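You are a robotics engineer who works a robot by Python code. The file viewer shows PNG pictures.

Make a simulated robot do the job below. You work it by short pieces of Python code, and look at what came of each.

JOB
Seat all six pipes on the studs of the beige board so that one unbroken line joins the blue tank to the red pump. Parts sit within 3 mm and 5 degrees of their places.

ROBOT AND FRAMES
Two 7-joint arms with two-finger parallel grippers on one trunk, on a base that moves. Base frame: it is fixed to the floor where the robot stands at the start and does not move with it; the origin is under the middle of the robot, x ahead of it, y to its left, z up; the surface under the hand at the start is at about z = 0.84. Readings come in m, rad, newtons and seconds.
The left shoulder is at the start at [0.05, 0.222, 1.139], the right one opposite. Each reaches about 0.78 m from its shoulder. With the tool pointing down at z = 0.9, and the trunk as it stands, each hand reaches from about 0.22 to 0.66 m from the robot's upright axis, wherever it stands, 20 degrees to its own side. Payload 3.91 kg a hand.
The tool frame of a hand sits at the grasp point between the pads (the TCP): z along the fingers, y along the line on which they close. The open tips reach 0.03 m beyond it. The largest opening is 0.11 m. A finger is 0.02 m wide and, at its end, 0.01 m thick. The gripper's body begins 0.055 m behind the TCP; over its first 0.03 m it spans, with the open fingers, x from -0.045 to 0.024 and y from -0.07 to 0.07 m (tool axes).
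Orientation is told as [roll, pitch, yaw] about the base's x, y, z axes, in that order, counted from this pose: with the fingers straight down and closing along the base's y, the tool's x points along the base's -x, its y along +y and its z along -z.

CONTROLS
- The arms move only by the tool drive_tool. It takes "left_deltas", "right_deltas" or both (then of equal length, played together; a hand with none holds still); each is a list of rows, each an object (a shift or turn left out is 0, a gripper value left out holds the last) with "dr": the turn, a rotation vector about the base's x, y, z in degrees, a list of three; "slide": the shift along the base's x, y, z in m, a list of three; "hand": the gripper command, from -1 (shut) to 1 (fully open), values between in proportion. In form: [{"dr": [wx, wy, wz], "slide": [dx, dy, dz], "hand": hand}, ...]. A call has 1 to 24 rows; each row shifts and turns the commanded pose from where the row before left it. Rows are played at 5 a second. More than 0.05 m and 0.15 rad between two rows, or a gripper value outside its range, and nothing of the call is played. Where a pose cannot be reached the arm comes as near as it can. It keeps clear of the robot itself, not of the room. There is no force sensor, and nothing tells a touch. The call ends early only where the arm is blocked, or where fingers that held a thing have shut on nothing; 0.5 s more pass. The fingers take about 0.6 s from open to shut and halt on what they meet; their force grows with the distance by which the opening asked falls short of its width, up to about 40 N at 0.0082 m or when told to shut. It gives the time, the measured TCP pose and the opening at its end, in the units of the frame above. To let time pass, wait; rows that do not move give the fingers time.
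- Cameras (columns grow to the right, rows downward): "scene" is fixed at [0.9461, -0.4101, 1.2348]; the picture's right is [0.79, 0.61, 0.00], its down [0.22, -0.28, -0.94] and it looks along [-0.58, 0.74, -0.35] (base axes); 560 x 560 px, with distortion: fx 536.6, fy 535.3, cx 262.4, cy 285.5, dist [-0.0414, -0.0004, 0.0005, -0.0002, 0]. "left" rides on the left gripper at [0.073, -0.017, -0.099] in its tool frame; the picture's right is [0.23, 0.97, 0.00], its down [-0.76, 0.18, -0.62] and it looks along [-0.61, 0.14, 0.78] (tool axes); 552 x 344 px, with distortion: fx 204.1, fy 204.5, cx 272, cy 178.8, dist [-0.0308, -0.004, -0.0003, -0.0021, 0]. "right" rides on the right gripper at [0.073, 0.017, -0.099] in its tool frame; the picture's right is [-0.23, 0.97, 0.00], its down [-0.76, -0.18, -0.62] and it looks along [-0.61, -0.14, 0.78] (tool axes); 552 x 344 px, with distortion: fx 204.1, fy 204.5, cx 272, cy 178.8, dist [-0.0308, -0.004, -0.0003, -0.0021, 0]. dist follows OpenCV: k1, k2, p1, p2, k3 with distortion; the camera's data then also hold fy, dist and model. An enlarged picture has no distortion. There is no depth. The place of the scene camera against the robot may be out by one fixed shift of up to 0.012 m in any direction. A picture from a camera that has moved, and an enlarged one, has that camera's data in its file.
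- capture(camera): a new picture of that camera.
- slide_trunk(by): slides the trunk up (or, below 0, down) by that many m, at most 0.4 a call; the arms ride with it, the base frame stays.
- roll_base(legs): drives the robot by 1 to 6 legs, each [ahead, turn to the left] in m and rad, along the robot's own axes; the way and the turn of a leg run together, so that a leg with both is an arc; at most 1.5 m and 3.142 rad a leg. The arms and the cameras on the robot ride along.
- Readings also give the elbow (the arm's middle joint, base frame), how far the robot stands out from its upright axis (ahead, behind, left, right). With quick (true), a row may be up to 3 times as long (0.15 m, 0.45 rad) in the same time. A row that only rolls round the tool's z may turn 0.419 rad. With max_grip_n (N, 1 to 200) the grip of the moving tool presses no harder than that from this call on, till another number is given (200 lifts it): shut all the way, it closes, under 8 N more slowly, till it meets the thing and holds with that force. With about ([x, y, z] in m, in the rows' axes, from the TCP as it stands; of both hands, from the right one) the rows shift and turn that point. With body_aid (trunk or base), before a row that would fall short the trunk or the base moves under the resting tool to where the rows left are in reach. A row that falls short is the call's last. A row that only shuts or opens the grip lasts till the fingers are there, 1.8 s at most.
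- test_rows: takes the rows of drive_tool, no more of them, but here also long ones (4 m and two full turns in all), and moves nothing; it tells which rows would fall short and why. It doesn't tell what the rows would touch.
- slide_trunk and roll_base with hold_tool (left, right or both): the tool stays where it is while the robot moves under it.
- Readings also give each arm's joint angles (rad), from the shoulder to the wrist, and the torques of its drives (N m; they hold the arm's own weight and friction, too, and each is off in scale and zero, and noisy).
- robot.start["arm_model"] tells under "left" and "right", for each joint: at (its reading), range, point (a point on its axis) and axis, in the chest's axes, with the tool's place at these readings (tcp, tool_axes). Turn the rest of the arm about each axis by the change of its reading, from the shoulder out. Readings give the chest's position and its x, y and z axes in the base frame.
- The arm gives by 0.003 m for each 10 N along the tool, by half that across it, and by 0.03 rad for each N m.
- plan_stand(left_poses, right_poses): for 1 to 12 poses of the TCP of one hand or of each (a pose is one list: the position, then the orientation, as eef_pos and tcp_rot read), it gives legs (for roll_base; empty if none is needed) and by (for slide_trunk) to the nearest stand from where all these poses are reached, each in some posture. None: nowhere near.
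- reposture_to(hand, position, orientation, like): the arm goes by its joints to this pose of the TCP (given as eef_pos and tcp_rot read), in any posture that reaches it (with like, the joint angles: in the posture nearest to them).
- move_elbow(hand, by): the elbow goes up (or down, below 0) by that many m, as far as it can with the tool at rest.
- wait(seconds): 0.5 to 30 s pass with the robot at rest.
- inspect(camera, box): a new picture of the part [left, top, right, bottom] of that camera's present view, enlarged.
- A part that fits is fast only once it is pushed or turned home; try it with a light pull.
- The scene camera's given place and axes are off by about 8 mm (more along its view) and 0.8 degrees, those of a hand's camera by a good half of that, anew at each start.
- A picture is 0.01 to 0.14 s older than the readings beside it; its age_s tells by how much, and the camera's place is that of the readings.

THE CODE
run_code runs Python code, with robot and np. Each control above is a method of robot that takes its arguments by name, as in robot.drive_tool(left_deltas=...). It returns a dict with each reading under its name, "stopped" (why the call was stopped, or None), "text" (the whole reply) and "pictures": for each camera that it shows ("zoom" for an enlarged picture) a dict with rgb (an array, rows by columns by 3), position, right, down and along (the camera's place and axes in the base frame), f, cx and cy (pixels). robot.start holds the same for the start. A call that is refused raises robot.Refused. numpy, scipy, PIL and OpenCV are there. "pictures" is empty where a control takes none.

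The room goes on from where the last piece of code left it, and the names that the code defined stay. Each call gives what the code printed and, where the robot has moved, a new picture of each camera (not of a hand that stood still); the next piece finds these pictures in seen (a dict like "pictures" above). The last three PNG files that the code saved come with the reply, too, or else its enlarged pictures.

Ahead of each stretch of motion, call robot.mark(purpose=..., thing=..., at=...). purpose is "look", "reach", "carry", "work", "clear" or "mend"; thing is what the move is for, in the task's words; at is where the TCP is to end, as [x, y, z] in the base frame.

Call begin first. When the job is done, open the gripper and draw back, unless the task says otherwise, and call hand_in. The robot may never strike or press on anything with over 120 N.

Request:
begin()

```text
The code runs in /workdir/runs/start0.
t: 0.0
left_eef_pos: [0.3736, 0.4049, 1.1345]
left_tcp_rot: [-0.002, -0.001, -0.002]
left_grip_width: 0.11
left_joint angles: [-0.154, 2.129, 0.333, 1.707, 2.138, -1.628, 0.291]
left_joint torques: [6.79, 6.75, 5.23, -2.39, 0.01, 0.0, 0.06]
left_elbow: [0.0938, 0.4717, 1.2977]
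right_eef_pos: [0.4003, 0.0436, 1.0906]
right_tcp_rot: [0.0, -0.001, -0.001]
right_grip_width: 0.1101
right_joint angles: [1.847, 0.098, -1.438, 1.463, -1.311, 1.754, -1.733]
right_joint torques: [11.78, 1.12, 6.05, -0.89, 0.14, 0.03, 0.02]
right_elbow: [0.3361, -0.2338, 1.2226]
trunk travel left (down, up): [-0.381, 0.102]
robot x, y, heading: [0.0019, 0.0012, -0.0]
stands out: [0.446, 0.293, 0.541, 0.293]
chest position: [-0.0005, 0.0006, 1.1386]
chest axes: [[1.0, 0.0, 0.0], [0.0, 1.0, 0.0], [0.0, 0.0, 1.0]]
at 0 s; pictures: scene, right, left
```

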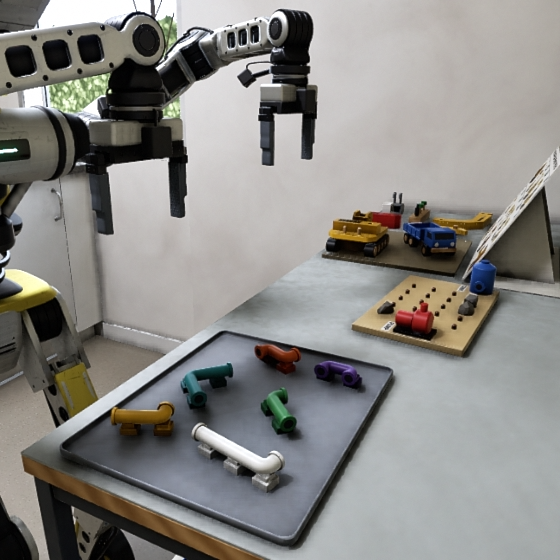

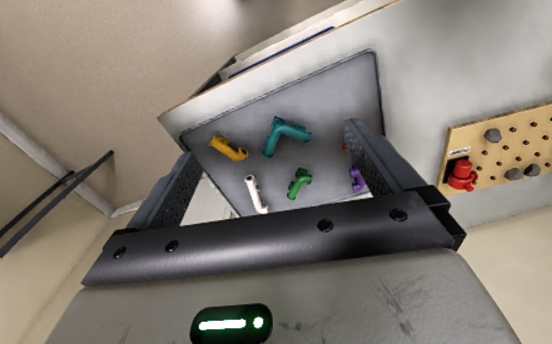

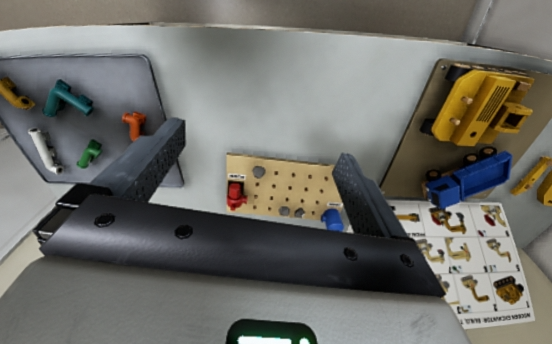

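```python
from PIL import Image
import cv2, json
print(robot.start.keys())
for k,v in robot.start['pictures'].items():
    print(k, {a:b for a,b in v.items() if a!='rgb'})
def save(p,name,scale=1):
    im=Image.fromarray(p['rgb'] if isinstance(p,dict) else p)
    if scale!=1: im=im.resize((int(im.width*scale),int(im.height*scale)),Image.LANCZOS)
    im.save(name)
Z={}
r=robot.inspect(camera='scene',box=[340,240,510,370]); Z['sb']=r['pictures']['zoom']; print(r['text']); print({a:b for a,b in Z['sb'].items() if a!='rgb'},Z['sb']['rgb'].shape)
r=robot.inspect(camera='scene',box=[90,310,390,520]); Z['st']=r['pictures']['zoom']
r=robot.inspect(camera='left',box=[215,135,355,240]); Z['lb']=r['pictures']['zoom']
for k in Z: save(Z[k],k+'.png')
```

```text
dict_keys(['stopped', 'text', 't', 'left_eef_pos', 'left_tcp_rot', 'left_grip_width', 'left_joint angles', 'left_joint torques', 'left_elbow', 'right_eef_pos', 'right_tcp_rot', 'right_grip_width', 'right_joint angles', 'right_joint torques', 'right_elbow', 'trunk travel left (down, up)', 'robot x, y, heading', 'stands out', 'chest position', 'chest axes', 'pictures', 'arm_model'])
scene {'position': array([ 0.9461, -0.4101,  1.2348]), 'right': array([0.7885, 0.615 , 0.    ]), 'down': array([ 0.217 , -0.2782, -0.9357]), 'along': array([-0.5755,  0.7378, -0.3529]), 'f': 536.6, 'cx': 262.4, 'cy': 285.5, 'fy': 535.3, 'dist': array([-0.0414, -0.0004,  0.0005, -0.0002,  0.    ]), 'model': 'radial', 'age_s': 0.017}
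right {'position': array([0.3275, 0.0621, 1.1882]), 'right': array([2.270e-01, 9.739e-01, 8.000e-04]), 'down': array([ 0.7622, -0.1782,  0.6223]), 'along': array([ 0.6063, -0.1406, -0.7827]), 'f': 204.1, 'cx': 272.0, 'cy': 178.8, 'fy': 204.5, 'dist': array([-0.0308, -0.004 , -0.0003, -0.0021,  0.    ]), 'model': 'radial', 'age_s': 0.048}
left {'position': array([0.2996, 0.3884, 1.2317]), 'right': array([-2.279e-01,  9.737e-01,  2.000e-04]), 'down': array([0.7611, 0.178 , 0.6238]), 'along': array([ 0.6073,  0.1423, -0.7816]), 'f': 204.1, 'cx': 272.0, 'cy': 178.8, 'fy': 204.5, 'dist': array([-0.0308, -0.004 , -0.0003, -0.0021,  0.    ]), 'model': 'radial', 'age_s': 0.044}
3.25 times; it has an f, cx and cy of its own
{'position': array([ 0.9461, -0.4101,  1.2348]), 'right': array([0.7885, 0.615 , 0.    ]), 'down': array([ 0.217 , -0.2782, -0.9357]), 'along': array([-0.5755,  0.7378, -0.3529]), 'f': 1741.7, 'cx': -252.1, 'cy': 215.9, 'age_s': 0.017} (560, 560, 3)
at 0 s; pictures: sb.png, st.png, lb.png
```

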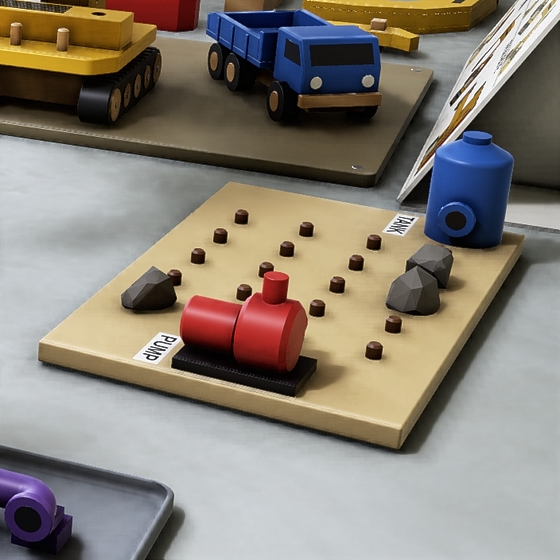

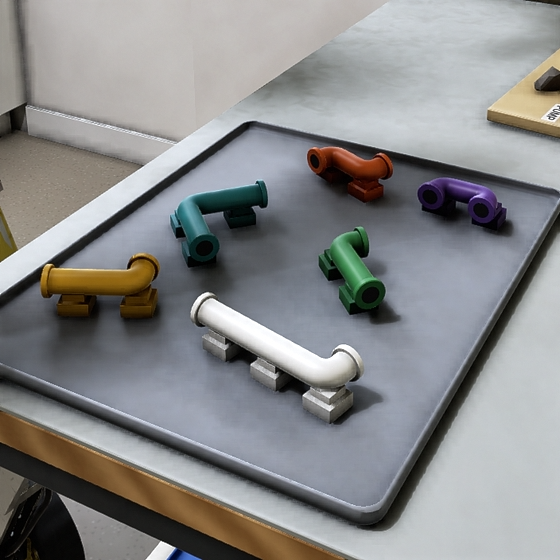

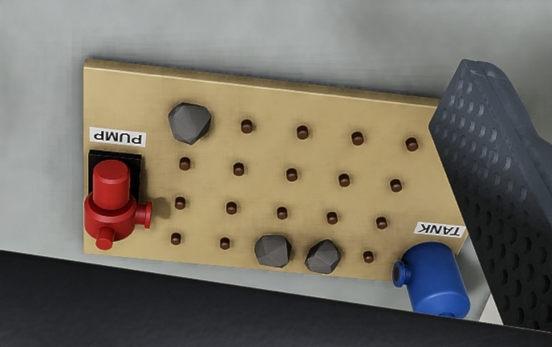

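```python
r=robot.inspect(camera='right',box=[195,100,375,225]); Z['rt']=r['pictures']['zoom']
r=robot.inspect(camera='left',box=[0,60,180,190]); Z['lt']=r['pictures']['zoom']
r=robot.inspect(camera='right',box=[432,95,552,200]); Z['rb']=r['pictures']['zoom']
for k in ['rt','lt','rb']: save(Z[k],k+'.png',2)
```

```text
at 0 s; pictures: rt.png, lt.png, rb.png
```

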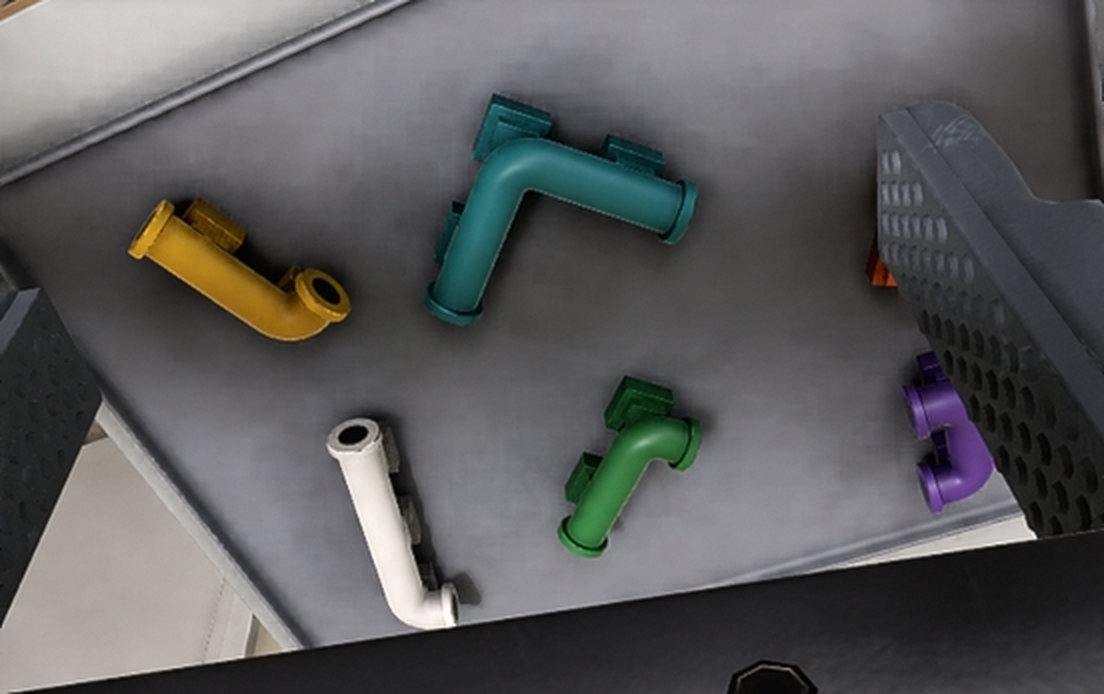

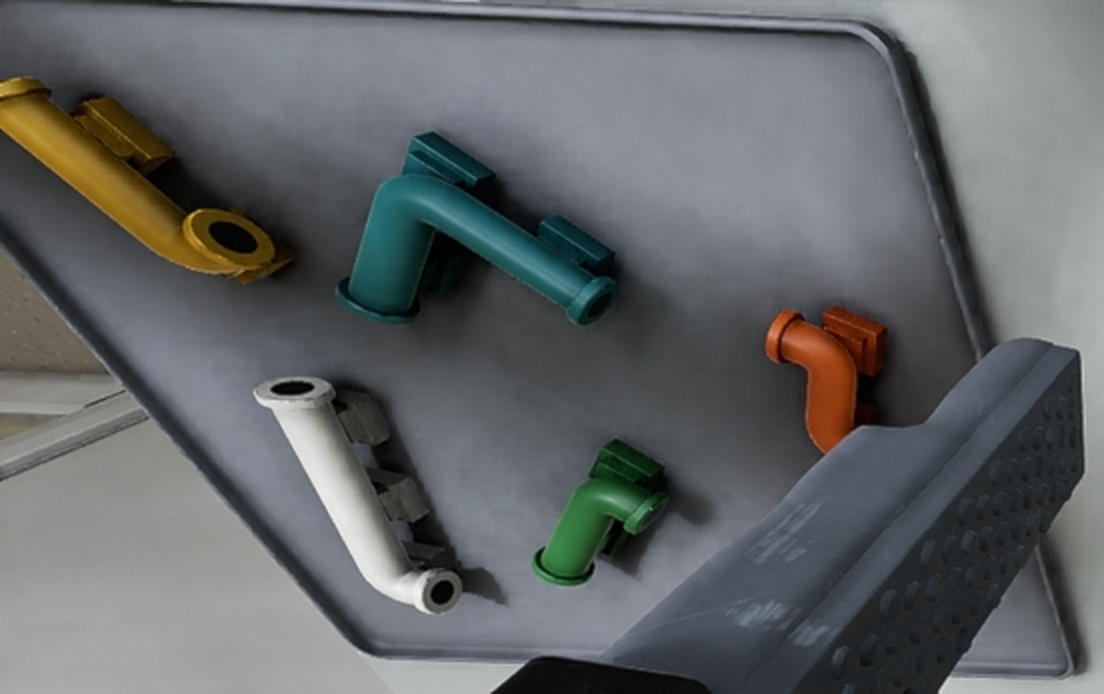

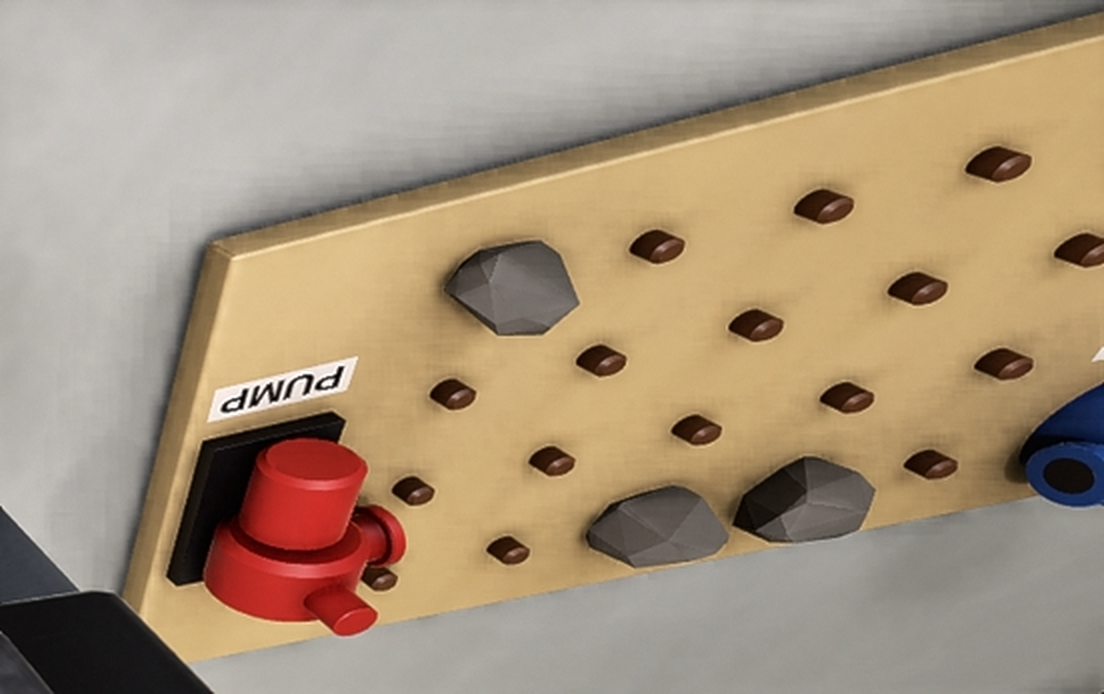

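```python
def zoom(cam,c,half,name=None):
    if cam=='scene': box=[c[0]-half,c[1]-half,c[0]+half,c[1]+half]
    else:
        h=half*344/552
        box=[c[0]-half,c[1]-h,c[0]+half,c[1]+h]
    W,H=(560,560) if cam=='scene' else (552,344)
    dx=max(0,-box[0])-max(0,box[2]-W); dy=max(0,-box[1])-max(0,box[3]-H)
    box=[int(round(box[0]+dx)),int(round(box[1]+dy)),int(round(box[2]+dx)),int(round(box[3]+dy))]
    p=robot.inspect(camera=cam,box=box)['pictures']['zoom']
    if name: Z[name]=p
    return p
cs={'yellow':(143,418),'teal':(207,384),'orange':(278,358),'purple':(338,374),'green':(280,410),'white':(238,456)}
for k,c in cs.items(): zoom('scene',c,50 if k=='white' else 47,'s_'+k)
ks=list(cs)
for i in range(3):
    save(np.hstack([Z['s_'+k]['rgb'] for k in ks[2*i:2*i+2]]),f'p{i}.png')
```

```text
at 0 s; pictures: p0.png, p1.png, p2.png
```

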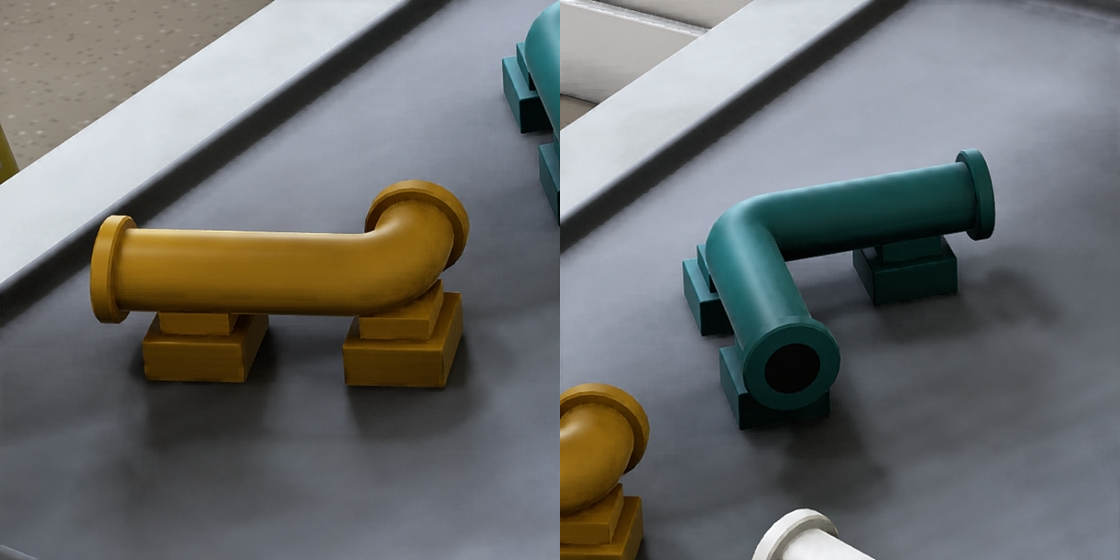

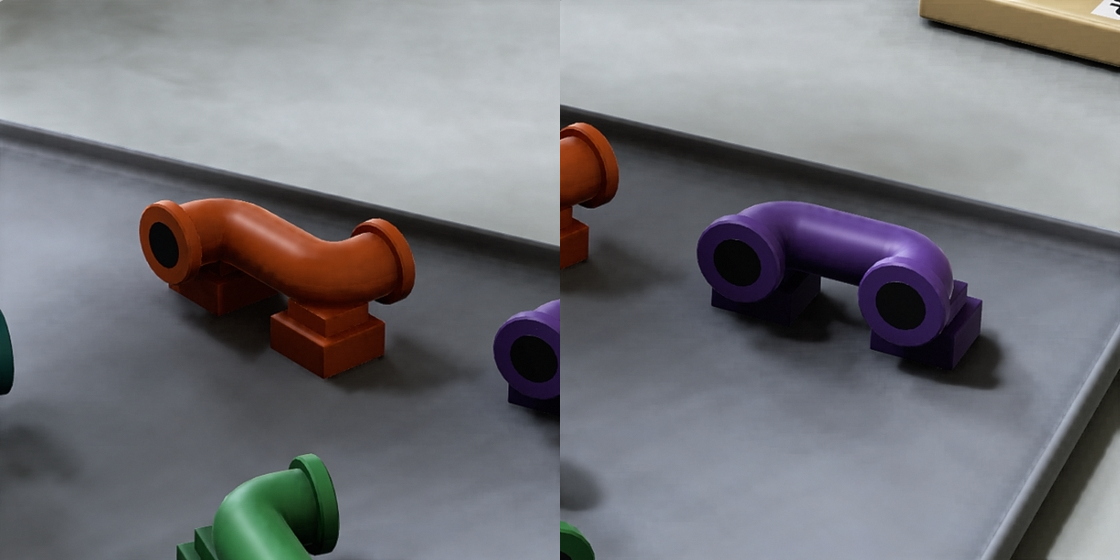

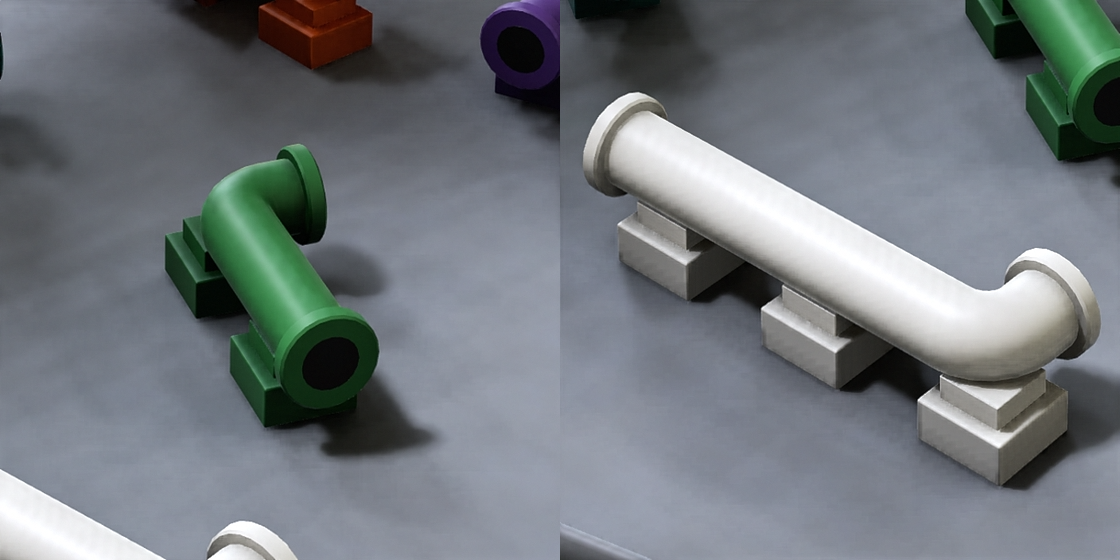

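```python
def ray(p,u,v):
    f=p['f']; fy=p.get('fy',f)
    if 'dist' in p and p['dist'] is not None:
        K=np.array([[f,0,p['cx']],[0,fy,p['cy']],[0,0,1]])
        x,y=cv2.undistortPoints(np.array([[[u,v]]],float),K,np.array(p['dist'],float))[0,0]
    else: x,y=(u-p['cx'])/f,(v-p['cy'])/fy
    d=x*np.array(p['right'])+y*np.array(p['down'])+np.array(p['along'])
    return np.array(p['position'],float),d/np.linalg.norm(d)
def onz(p,u,v,z):
    o,d=ray(p,u,v); return o+d*(z-o[2])/d[2]
def proj(p,X):
    X=np.atleast_2d(X)-np.array(p['position'])
    x=X@np.array(p['right']); y=X@np.array(p['down']); z=X@np.array(p['along'])
    x=x/z; y=y/z
    if 'dist' in p and p['dist'] is not None:
        k1,k2,p1,p2,k3=p['dist']; r2=x*x+y*y; s=1+k1*r2+k2*r2**2+k3*r2**3
        x,y=x*s+2*p1*x*y+p2*(r2+2*x*x), y*s+p1*(r2+2*y*y)+2*p2*x*y
    return np.c_[p['f']*x+p['cx'],p.get('fy',p['f'])*y+p['cy']]
def tri(obs):
    A=np.zeros((3,3));b=np.zeros(3)
    for p,u,v in obs:
        o,d=ray(p,u,v); M=np.eye(3)-np.outer(d,d); A+=M;b+=M@o
    X=np.linalg.solve(A,b)
    e=[np.linalg.norm(np.cross(X-ray(p,u,v)[0],ray(p,u,v)[1])) for p,u,v in obs]
    return X,np.array(e)
np.set_printoptions(precision=4,suppress=True,linewidth=150)
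zoom('scene',(398,320),47,'sb1');zoom('scene',(455,300),47,'sb2')
zoom('left',(262,187),46,'lb1');zoom('left',(308,198),46,'lb2')
save(np.hstack([Z['sb1']['rgb'],Z['sb2']['rgb']]),'a.png',1.5)
save(Z['lb1'],'b.png',2);save(Z['lb2'],'c.png',2)
print(tri([(Z['lb'],247,128),(Z['rb'],666/2,247/2),(Z['sb'],175,272)]))
print(tri([(Z['lb'],412,146),(Z['sb'],242,211)]))
print(tri([(Z['lb'],175,241),(Z['sb'],374,345)]))
```

```text
(array([0.574 , 0.4641, 0.8563]), array([0.0007, 0.002 , 0.002 ]))
(array([0.5635, 0.5832, 0.8546]), array([0.001, 0.001]))
(array([0.6986, 0.434 , 0.8559]), array([0.0011, 0.0011]))
at 0 s; pictures: a.png, b.png, c.png
```

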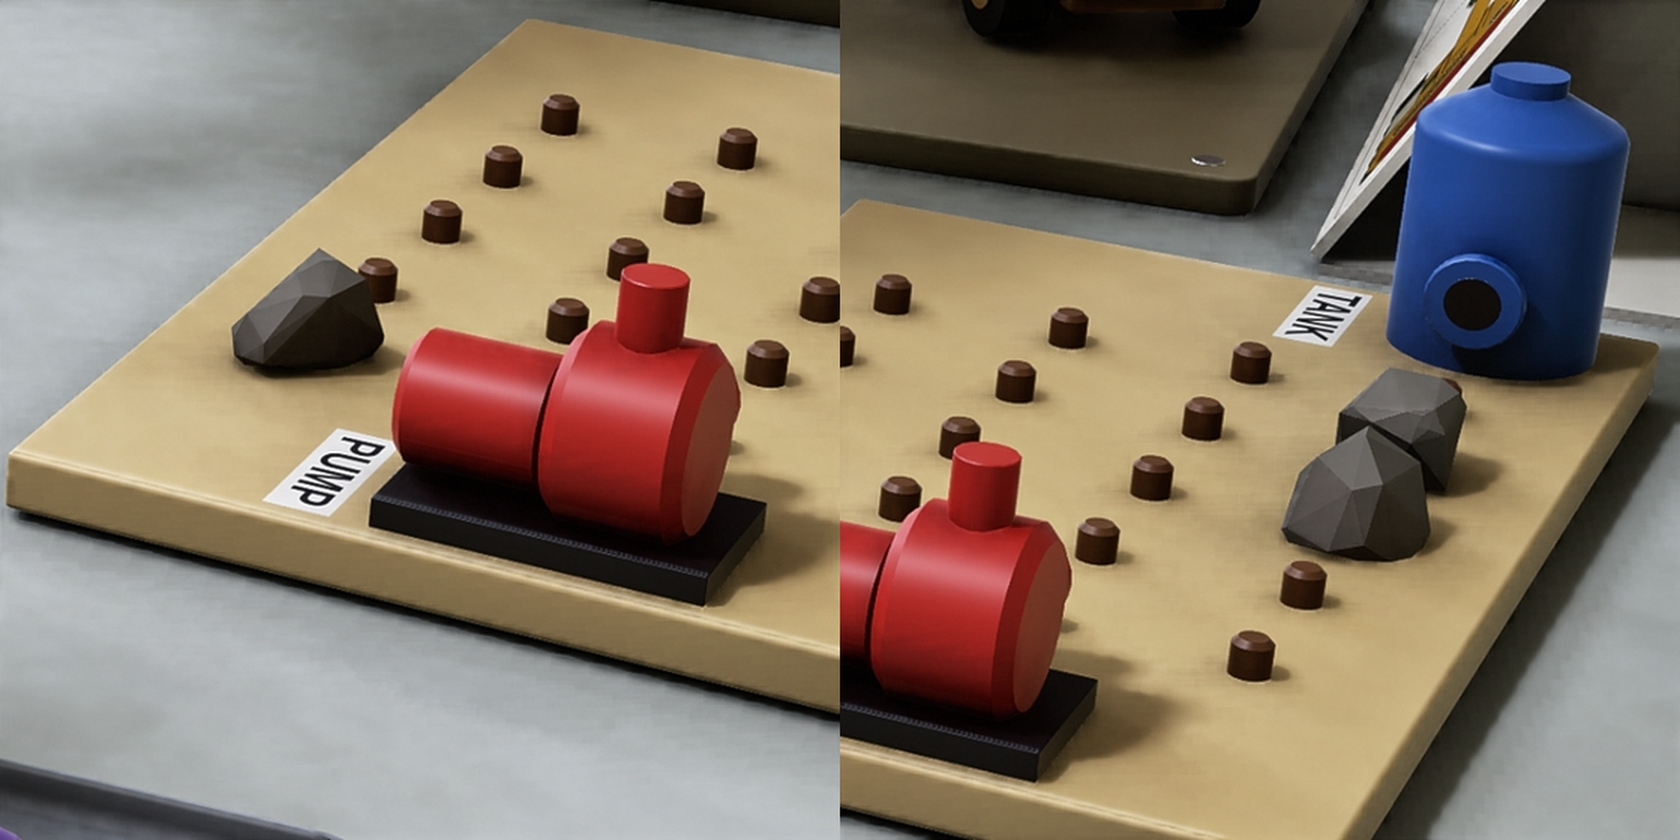

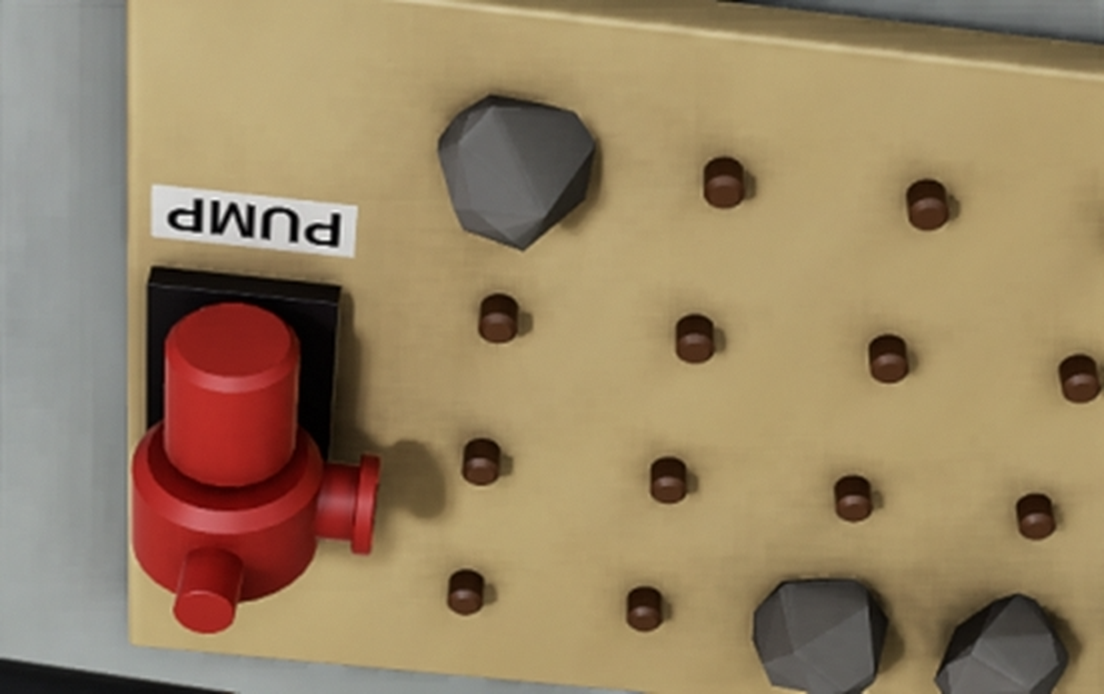

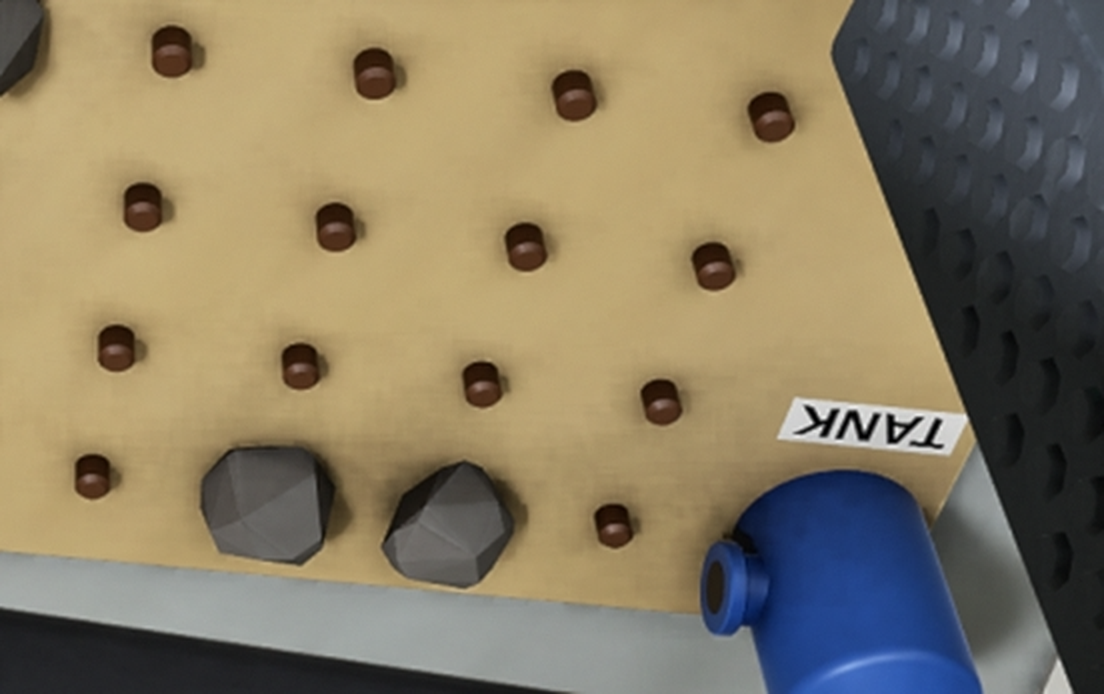

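```python
pieces={'yellow':'SL','white':'SSL','green':'SR','teal':'SLS','purple':'LL','orange':'RL'}
def rev(s): return ''.join({'S':'S','L':'R','R':'L'}[c] for c in s[::-1])
rocks={(0,0),(3,2),(3,3)}
sols=[]
def dfs(cell,d,used,occ,path):
    if cell==(3,5) and d==(0,1):
        sols.append(list(path)); return
    for k,s in pieces.items():
        if k in used: continue
        for sh in {s,rev(s)}:
            c,dd=cell,d; cells=[]; ok=True
            for ch in sh:
                if not(0<=c[0]<4 and 0<=c[1]<5) or c in rocks or c in occ or c in cells: ok=False;break
                cells.append(c)
                if ch=='L': dd=(-dd[1],dd[0])
                if ch=='R': dd=(dd[1],-dd[0])
                c=(c[0]+dd[0],c[1]+dd[1])
            if ok: dfs(c,dd,used|{k},occ|set(cells),path+[(k,sh,cells,d)])
dfs((2,0),(0,1),set(),set(),[])
for s in sols: print(len(s),s)
print(tri([(Z['lb2'],714/2,588/2),(Z['sb2'],(1472-840)/1.5,304/1.5),(Z['rb'],1069/2,475/2)]))
print(tri([(Z['lb2'],614/2,535/2),(Z['rb'],941/2,466/2)]))
print(tri([(Z['lb1'],372/2,505/2),(Z['rb'],385/2,535/2)]))
print(tri([(Z['lb1'],481/2,472/2),(Z['rb'],420/2,494/2)]))
print(json.dumps(robot.start['arm_model'],default=lambda a:np.array(a).tolist()))
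```

```text
4 [('yellow', 'SL', [(2, 0), (2, 1)], (0, 1)), ('teal', 'SRS', [(1, 1), (0, 1), (0, 2)], (-1, 0)), ('green', 'SR', [(0, 3), (0, 4)], (0, 1)), ('white', 'SSL', [(1, 4), (2, 4), (3, 4)], (1, 0))]
4 [('yellow', 'SL', [(2, 0), (2, 1)], (0, 1)), ('purple', 'RR', [(1, 1), (1, 2)], (-1, 0)), ('green', 'LS', [(2, 2), (2, 3)], (1, 0)), ('orange', 'RL', [(2, 4), (3, 4)], (0, 1))]
4 [('white', 'SSL', [(2, 0), (2, 1), (2, 2)], (0, 1)), ('green', 'SR', [(1, 2), (0, 2)], (-1, 0)), ('teal', 'SRS', [(0, 3), (0, 4), (1, 4)], (0, 1)), ('yellow', 'SL', [(2, 4), (3, 4)], (1, 0))]
4 [('teal', 'SLS', [(2, 0), (2, 1), (1, 1)], (0, 1)), ('yellow', 'RS', [(0, 1), (0, 2)], (-1, 0)), ('green', 'SR', [(0, 3), (0, 4)], (0, 1)), ('white', 'SSL', [(1, 4), (2, 4), (3, 4)], (1, 0))]
6 [('teal', 'SLS', [(2, 0), (2, 1), (1, 1)], (0, 1)), ('white', 'RSS', [(0, 1), (0, 2), (0, 3)], (-1, 0)), ('purple', 'RR', [(0, 4), (1, 4)], (0, 1)), ('yellow', 'SL', [(1, 3), (1, 2)], (0, -1)), ('green', 'LS', [(2, 2), (2, 3)], (1, 0)), ('orange', 'RL', [(2, 4), (3, 4)], (0, 1))]
(array([0.6827, 0.6164, 0.8689]), array([0.0009, 0.0035, 0.0028]))
(array([0.6818, 0.5937, 0.8598]), array([0.0001, 0.0001]))
(array([0.6564, 0.4092, 0.8749]), array([0.0001, 0.0001]))
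(array([0.6562, 0.4309, 0.8596]), array([0.0003, 0.0003]))
{"left": {"at": [-0.15324, 2.1286, 0.33266, 1.70676, 2.13733, -1.62787, 0.29164], "range": [[-1.15192, 2.96706], [-0.40143, 2.56563], [-2.56563, 2.56563], [0.03491, 2.51327], [-2.86234, 2.86234], [-2.00713, 2.00713], [-3.00197, 3.00197]], "point": [[0.05, 0.1578, 0.0], [0.05, 0.2222, 0.0], [0.0572, 0.298, 0.0467], [0.0936, 0.4713, 0.1583], [0.186, 0.4612, 0.1743], [0.3733, 0.4052, 0.1855], [0.3733, 0.4052, 0.1305]], "axis": [[0.0, -1.0, 0.0], [0.9883, 0.0, -0.1526], [-0.0808, -0.8484, -0.5231], [0.2004, 0.5003, -0.8424], [-0.9564, 0.2863, -0.0574], [-0.2868, -0.958, 0.0], [-0.0004, 0.0001, 1.0]], "slides": [false, false, false, false, false, false, false], "tcp": [0.3733, 0.4051, -0.0045], "tool_axes": [[-1.0, -0.0007, -0.0004], [-0.0007, 1.0, -0.0001], [0.0004, -0.0001, -1.0]]}, "right": {"at": [1.84603, 0.09826, -1.43745, 1.46328, -1.31109, 1.75423, -1.73398], "range": [[-1.15192, 2.96706], [-0.40143, 2.56563], [-2.56563, 2.56563], [0.03491, 2.51327], [-2.86234, 2.86234], [-2.00713, 2.00713], [-3.00197, 3.00197]], "point": [[0.05, -0.1578, 0.0], [0.05, -0.2222, 0.0], [0.1355, -0.231, 0.0242], [0.3362, -0.2317, 0.0836], [0.3698, -0.1464, 0.1055], [0.4011, 0.0436, 0.1412], [0.4011, 0.0436, 0.0862]], "axis": [[0.0, -1.0, 0.0], [0.2718, 0.0, -0.9623], [0.9577, -0.0981, 0.2705], [-0.282, -0.1322, 0.9503], [0.1599, 0.9701, 0.1824], [-0.9867, 0.1626, 0.0001], [-0.0001, 0.0, -1.0]], "slides": [false, false, false, false, false, false, false], "tcp": [0.4011, 0.0436, -0.0488], "tool_axes": [[-1.0, 0.0002, 0.0001], [0.0002, 1.0, 0.0], [-0.0001, 0.0, -1.0]]}}
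at 0 s; pictures: none, as the robot has not moved
```

```python
S0=robot.start['pictures']
# flange centres
obs={
'white_s':[(Z['rt'],353/2,435/2),(Z['lt'],291/2,388/2)],
'white_b':[(Z['rt'],452/2,604/2),(Z['lt'],441/2,592/2)],
'yellow_b':[(Z['rt'],325/2,292/2),(Z['lt'],233/2,238/2)],
'yellow_s':[(Z['rt'],148/2,227/2),(Z['s_yellow'],106,269)],
'teal_a':[(Z['rt'],454/2,307/2),(Z['s_teal'],793-560,368),(Z['lt'],375/2,303/2)],
'teal_b':[(Z['rt'],685/2,213/2),(Z['lt'],597/2,303/2),(Z['s_teal'],980-560,194)],
'green_s':[(Z['rt'],582/2,540/2),(Z['s_green'],331,363),(Z['lt'],562/2,568/2)],
'green_b':[(Z['rt'],692/2,446/2),(Z['lt'],650/2,514/2),(Z['s_green'],307,193)],
'purple_a':[(Z['rt'],910/2,413/2),(Z['s_purple'],737-560,264)],
'purple_b':[(Z['rt'],927/2,488/2),(Z['s_purple'],901-560,305)],
'orange_a':[(Z['lt'],780/2,335/2),(Z['s_orange'],164,245)],
}
FP={}
for k,o in obs.items():
    FP[k],e=tri(o); print(k,FP[k],e)
print('orange_b',onz(Z['s_orange'],389,259,FP['orange_a'][2]),onz(Z['s_orange'],164,245,FP['orange_a'][2]))
for uv in [(22,455),(150,367),(320,253),(230,558)]: print('edge',onz(S0['scene'],*uv,0.84))
for uv in [(0,32),(150,24),(300,29),(450,43),(550,58)]: print('edgeL',onz(S0['left'],*uv,0.84))
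for uv in [(157,118),(400,0)]: print('edgeR',onz(S0['right'],*uv,0.84))
save(S0['scene'],'a.png',2);save(S0['right'],'b.png',2);save(S0['left'],'c.png',2)
```

```text
white_s [ 0.5703 -0.0411  0.8636] [0.0023 0.0023]
white_b [ 0.6717 -0.0283  0.8603] [0.0032 0.0032]
yellow_b [ 0.509  -0.032   0.8636] [0.0021 0.0021]
yellow_s [ 0.4701 -0.0856  0.8587] [0.0044 0.0044]
teal_a [0.5248 0.005  0.8607] [0.0035 0.0039 0.0032]
teal_b [0.5064 0.0864 0.8607] [0.0032 0.0025 0.0038]
green_s [0.6445 0.0305 0.8601] [0.0022 0.0025 0.0029]
green_b [0.6042 0.0786 0.8605] [0.0026 0.0024 0.003 ]
purple_a [0.6064 0.1601 0.8587] [0.0016 0.0016]
purple_b [0.6461 0.1672 0.8586] [0.0013 0.0013]
orange_a [0.5056 0.1485 0.8603] [0.002 0.002]
orange_b [0.5528 0.1757 0.8603] [0.5041 0.1471 0.8603]
edge [ 0.4238 -0.1865  0.84  ]
edge [0.3822 0.0409 0.84  ]
edge [0.274  0.6845 0.84  ]
edge [ 0.7038 -0.1464  0.84  ]
edgeL [ 0.4005 -0.0569  0.84  ]
edgeL [0.3468 0.2046 0.84  ]
edgeL [0.3017 0.4345 0.84  ]
edgeL [0.2559 0.6831 0.84  ]
edgeL [0.2125 0.8938 0.84  ]
edgeR [ 0.4166 -0.168   0.84  ]
edgeR [0.3421 0.2338 0.84  ]
at 0 s; pictures: a.png, b.png, c.png
```

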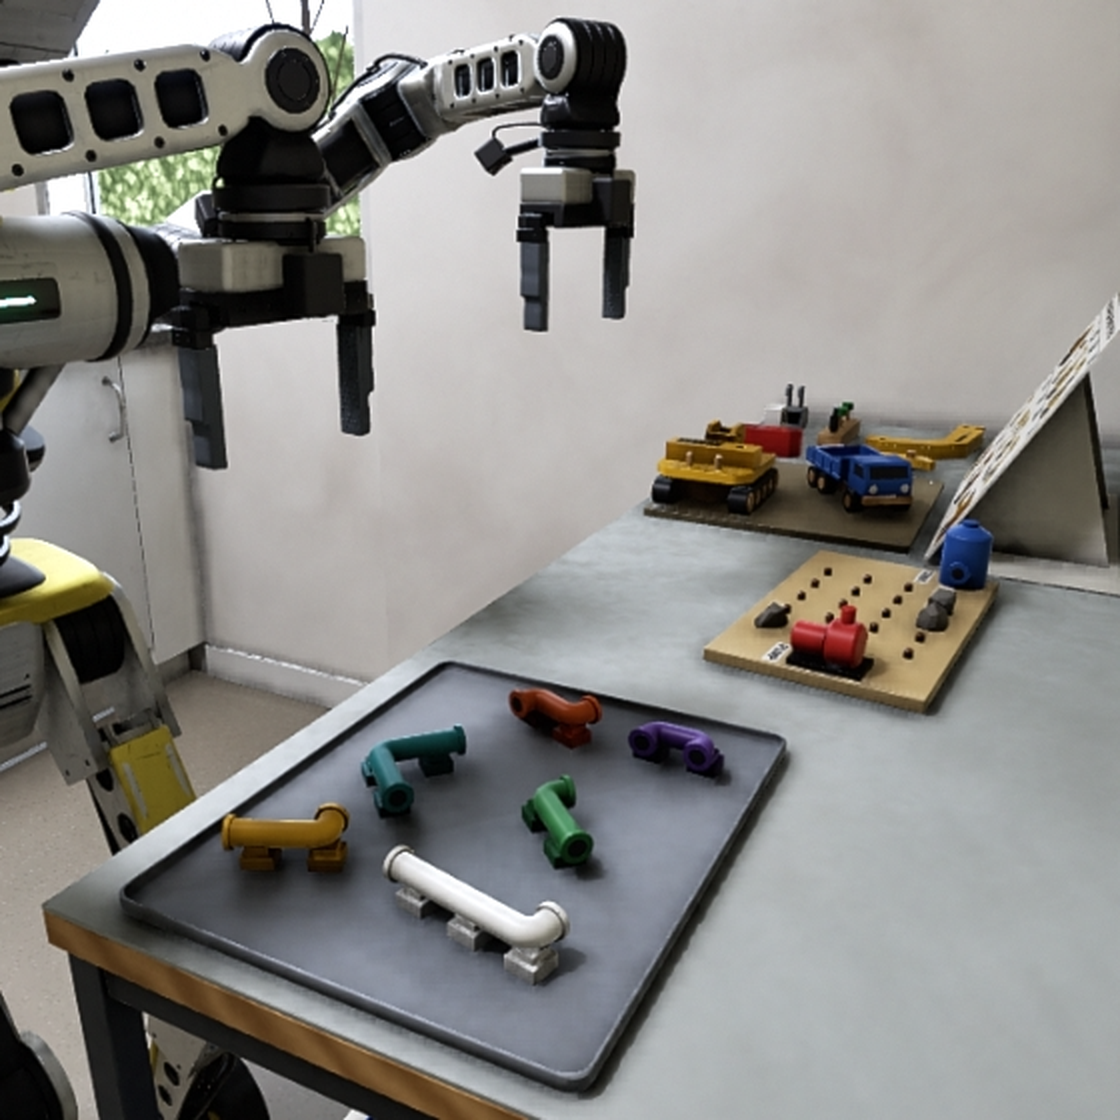

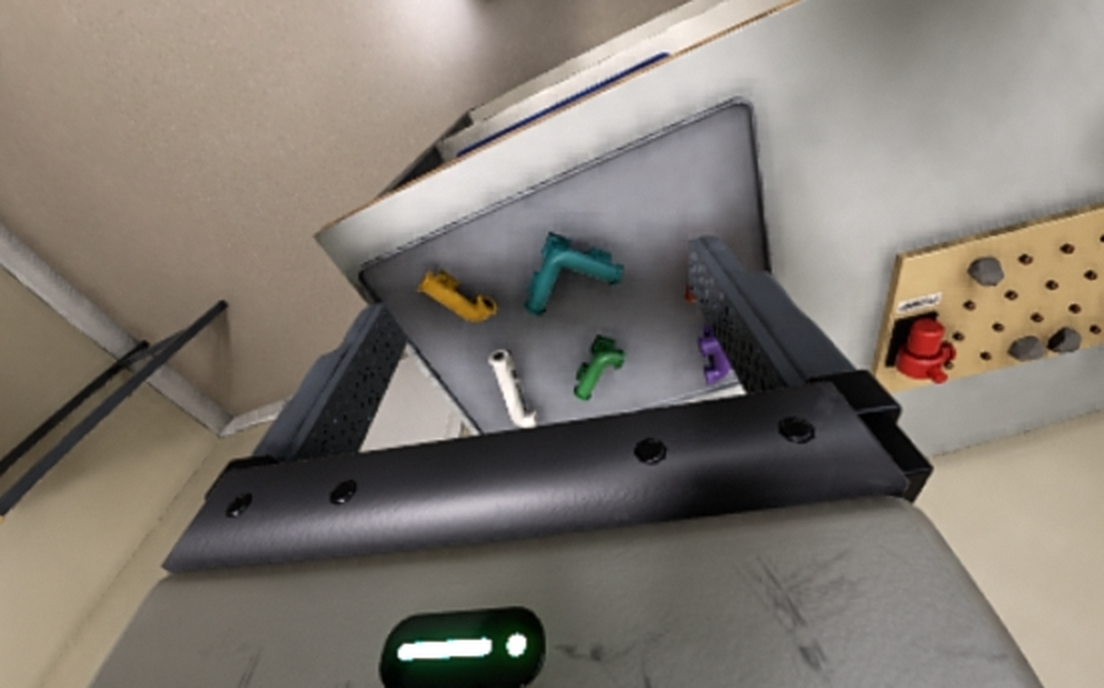

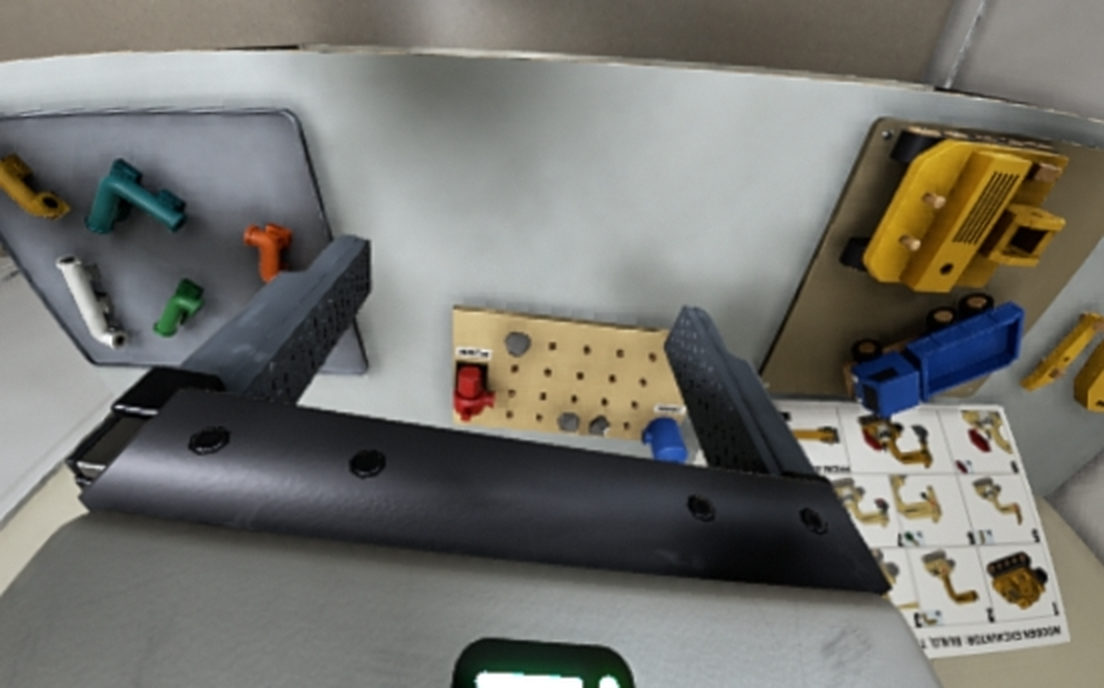

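```python
from scipy.spatial.transform import Rotation as Rot
from scipy.optimize import least_squares
pts=[[0.50,-0.06,0.88],[0.63,-0.046,0.88],[0.49,0.05,0.88],[0.62,0.05,0.88],[0.625,0.18,0.88],[0.53,0.16,0.88],[0.654,0.46,0.895],[0.57,0.505,0.895],[0.582,0.586,0.895],[0.662,0.592,0.895],[0.662,0.592,0.95]]
P=[p+[0,0,0] for p in pts]
for kw in ['left_poses','right_poses']:
    r=robot.plan_stand(**{kw:P}); print(kw,r['text'])
    r=robot.plan_stand(**{kw:P[6:]}); print(kw,r['text'])
for uv in [(100,335),(175,358),(0,382)]: print('floor',onz(S0['scene'],*uv,0.0))
for uv in [(110,218),(0,128)]: print('floorR',onz(S0['right'],*uv,0.0))
print('easel',onz(S0['scene'],463,281,0.84), onz(S0['left'],500,202,0.84))
save(zoom('right',(270,50),110),'a.png',2)
save(zoom('scene',(130,430),130),'b.png',1.5)
save(zoom('scene',(135,180),65),'c.png',1.5)
```

```text
left_poses legs: [[0.0, -1.571], [-0.225, 0.0], [0.0, 0.524]]
by: 0.0
left_poses legs: [[0.0, -1.571], [-0.375, 0.0], [0.0, 0.524]]
by: 0.0
right_poses legs: [[0.0, -1.571], [-0.375, 0.0], [0.0, 2.618]]
by: 0.0
right_poses legs: [[0.0, -1.571], [-0.375, 0.0], [0.0, 3.142]]
by: 0.0
floor [-1.2862  1.0645  0.    ]
floor [-0.7902  1.1333  0.    ]
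floor [-1.2384  0.4936  0.    ]
floorR [ 1.355  -1.6673  0.    ]
floorR [ 0.4202 -1.8071  0.    ]
easel [0.6247 0.7019 0.84  ] [0.5373 1.121  0.84  ]
at 0 s; pictures: scene, a.png, b.png, c.png
```

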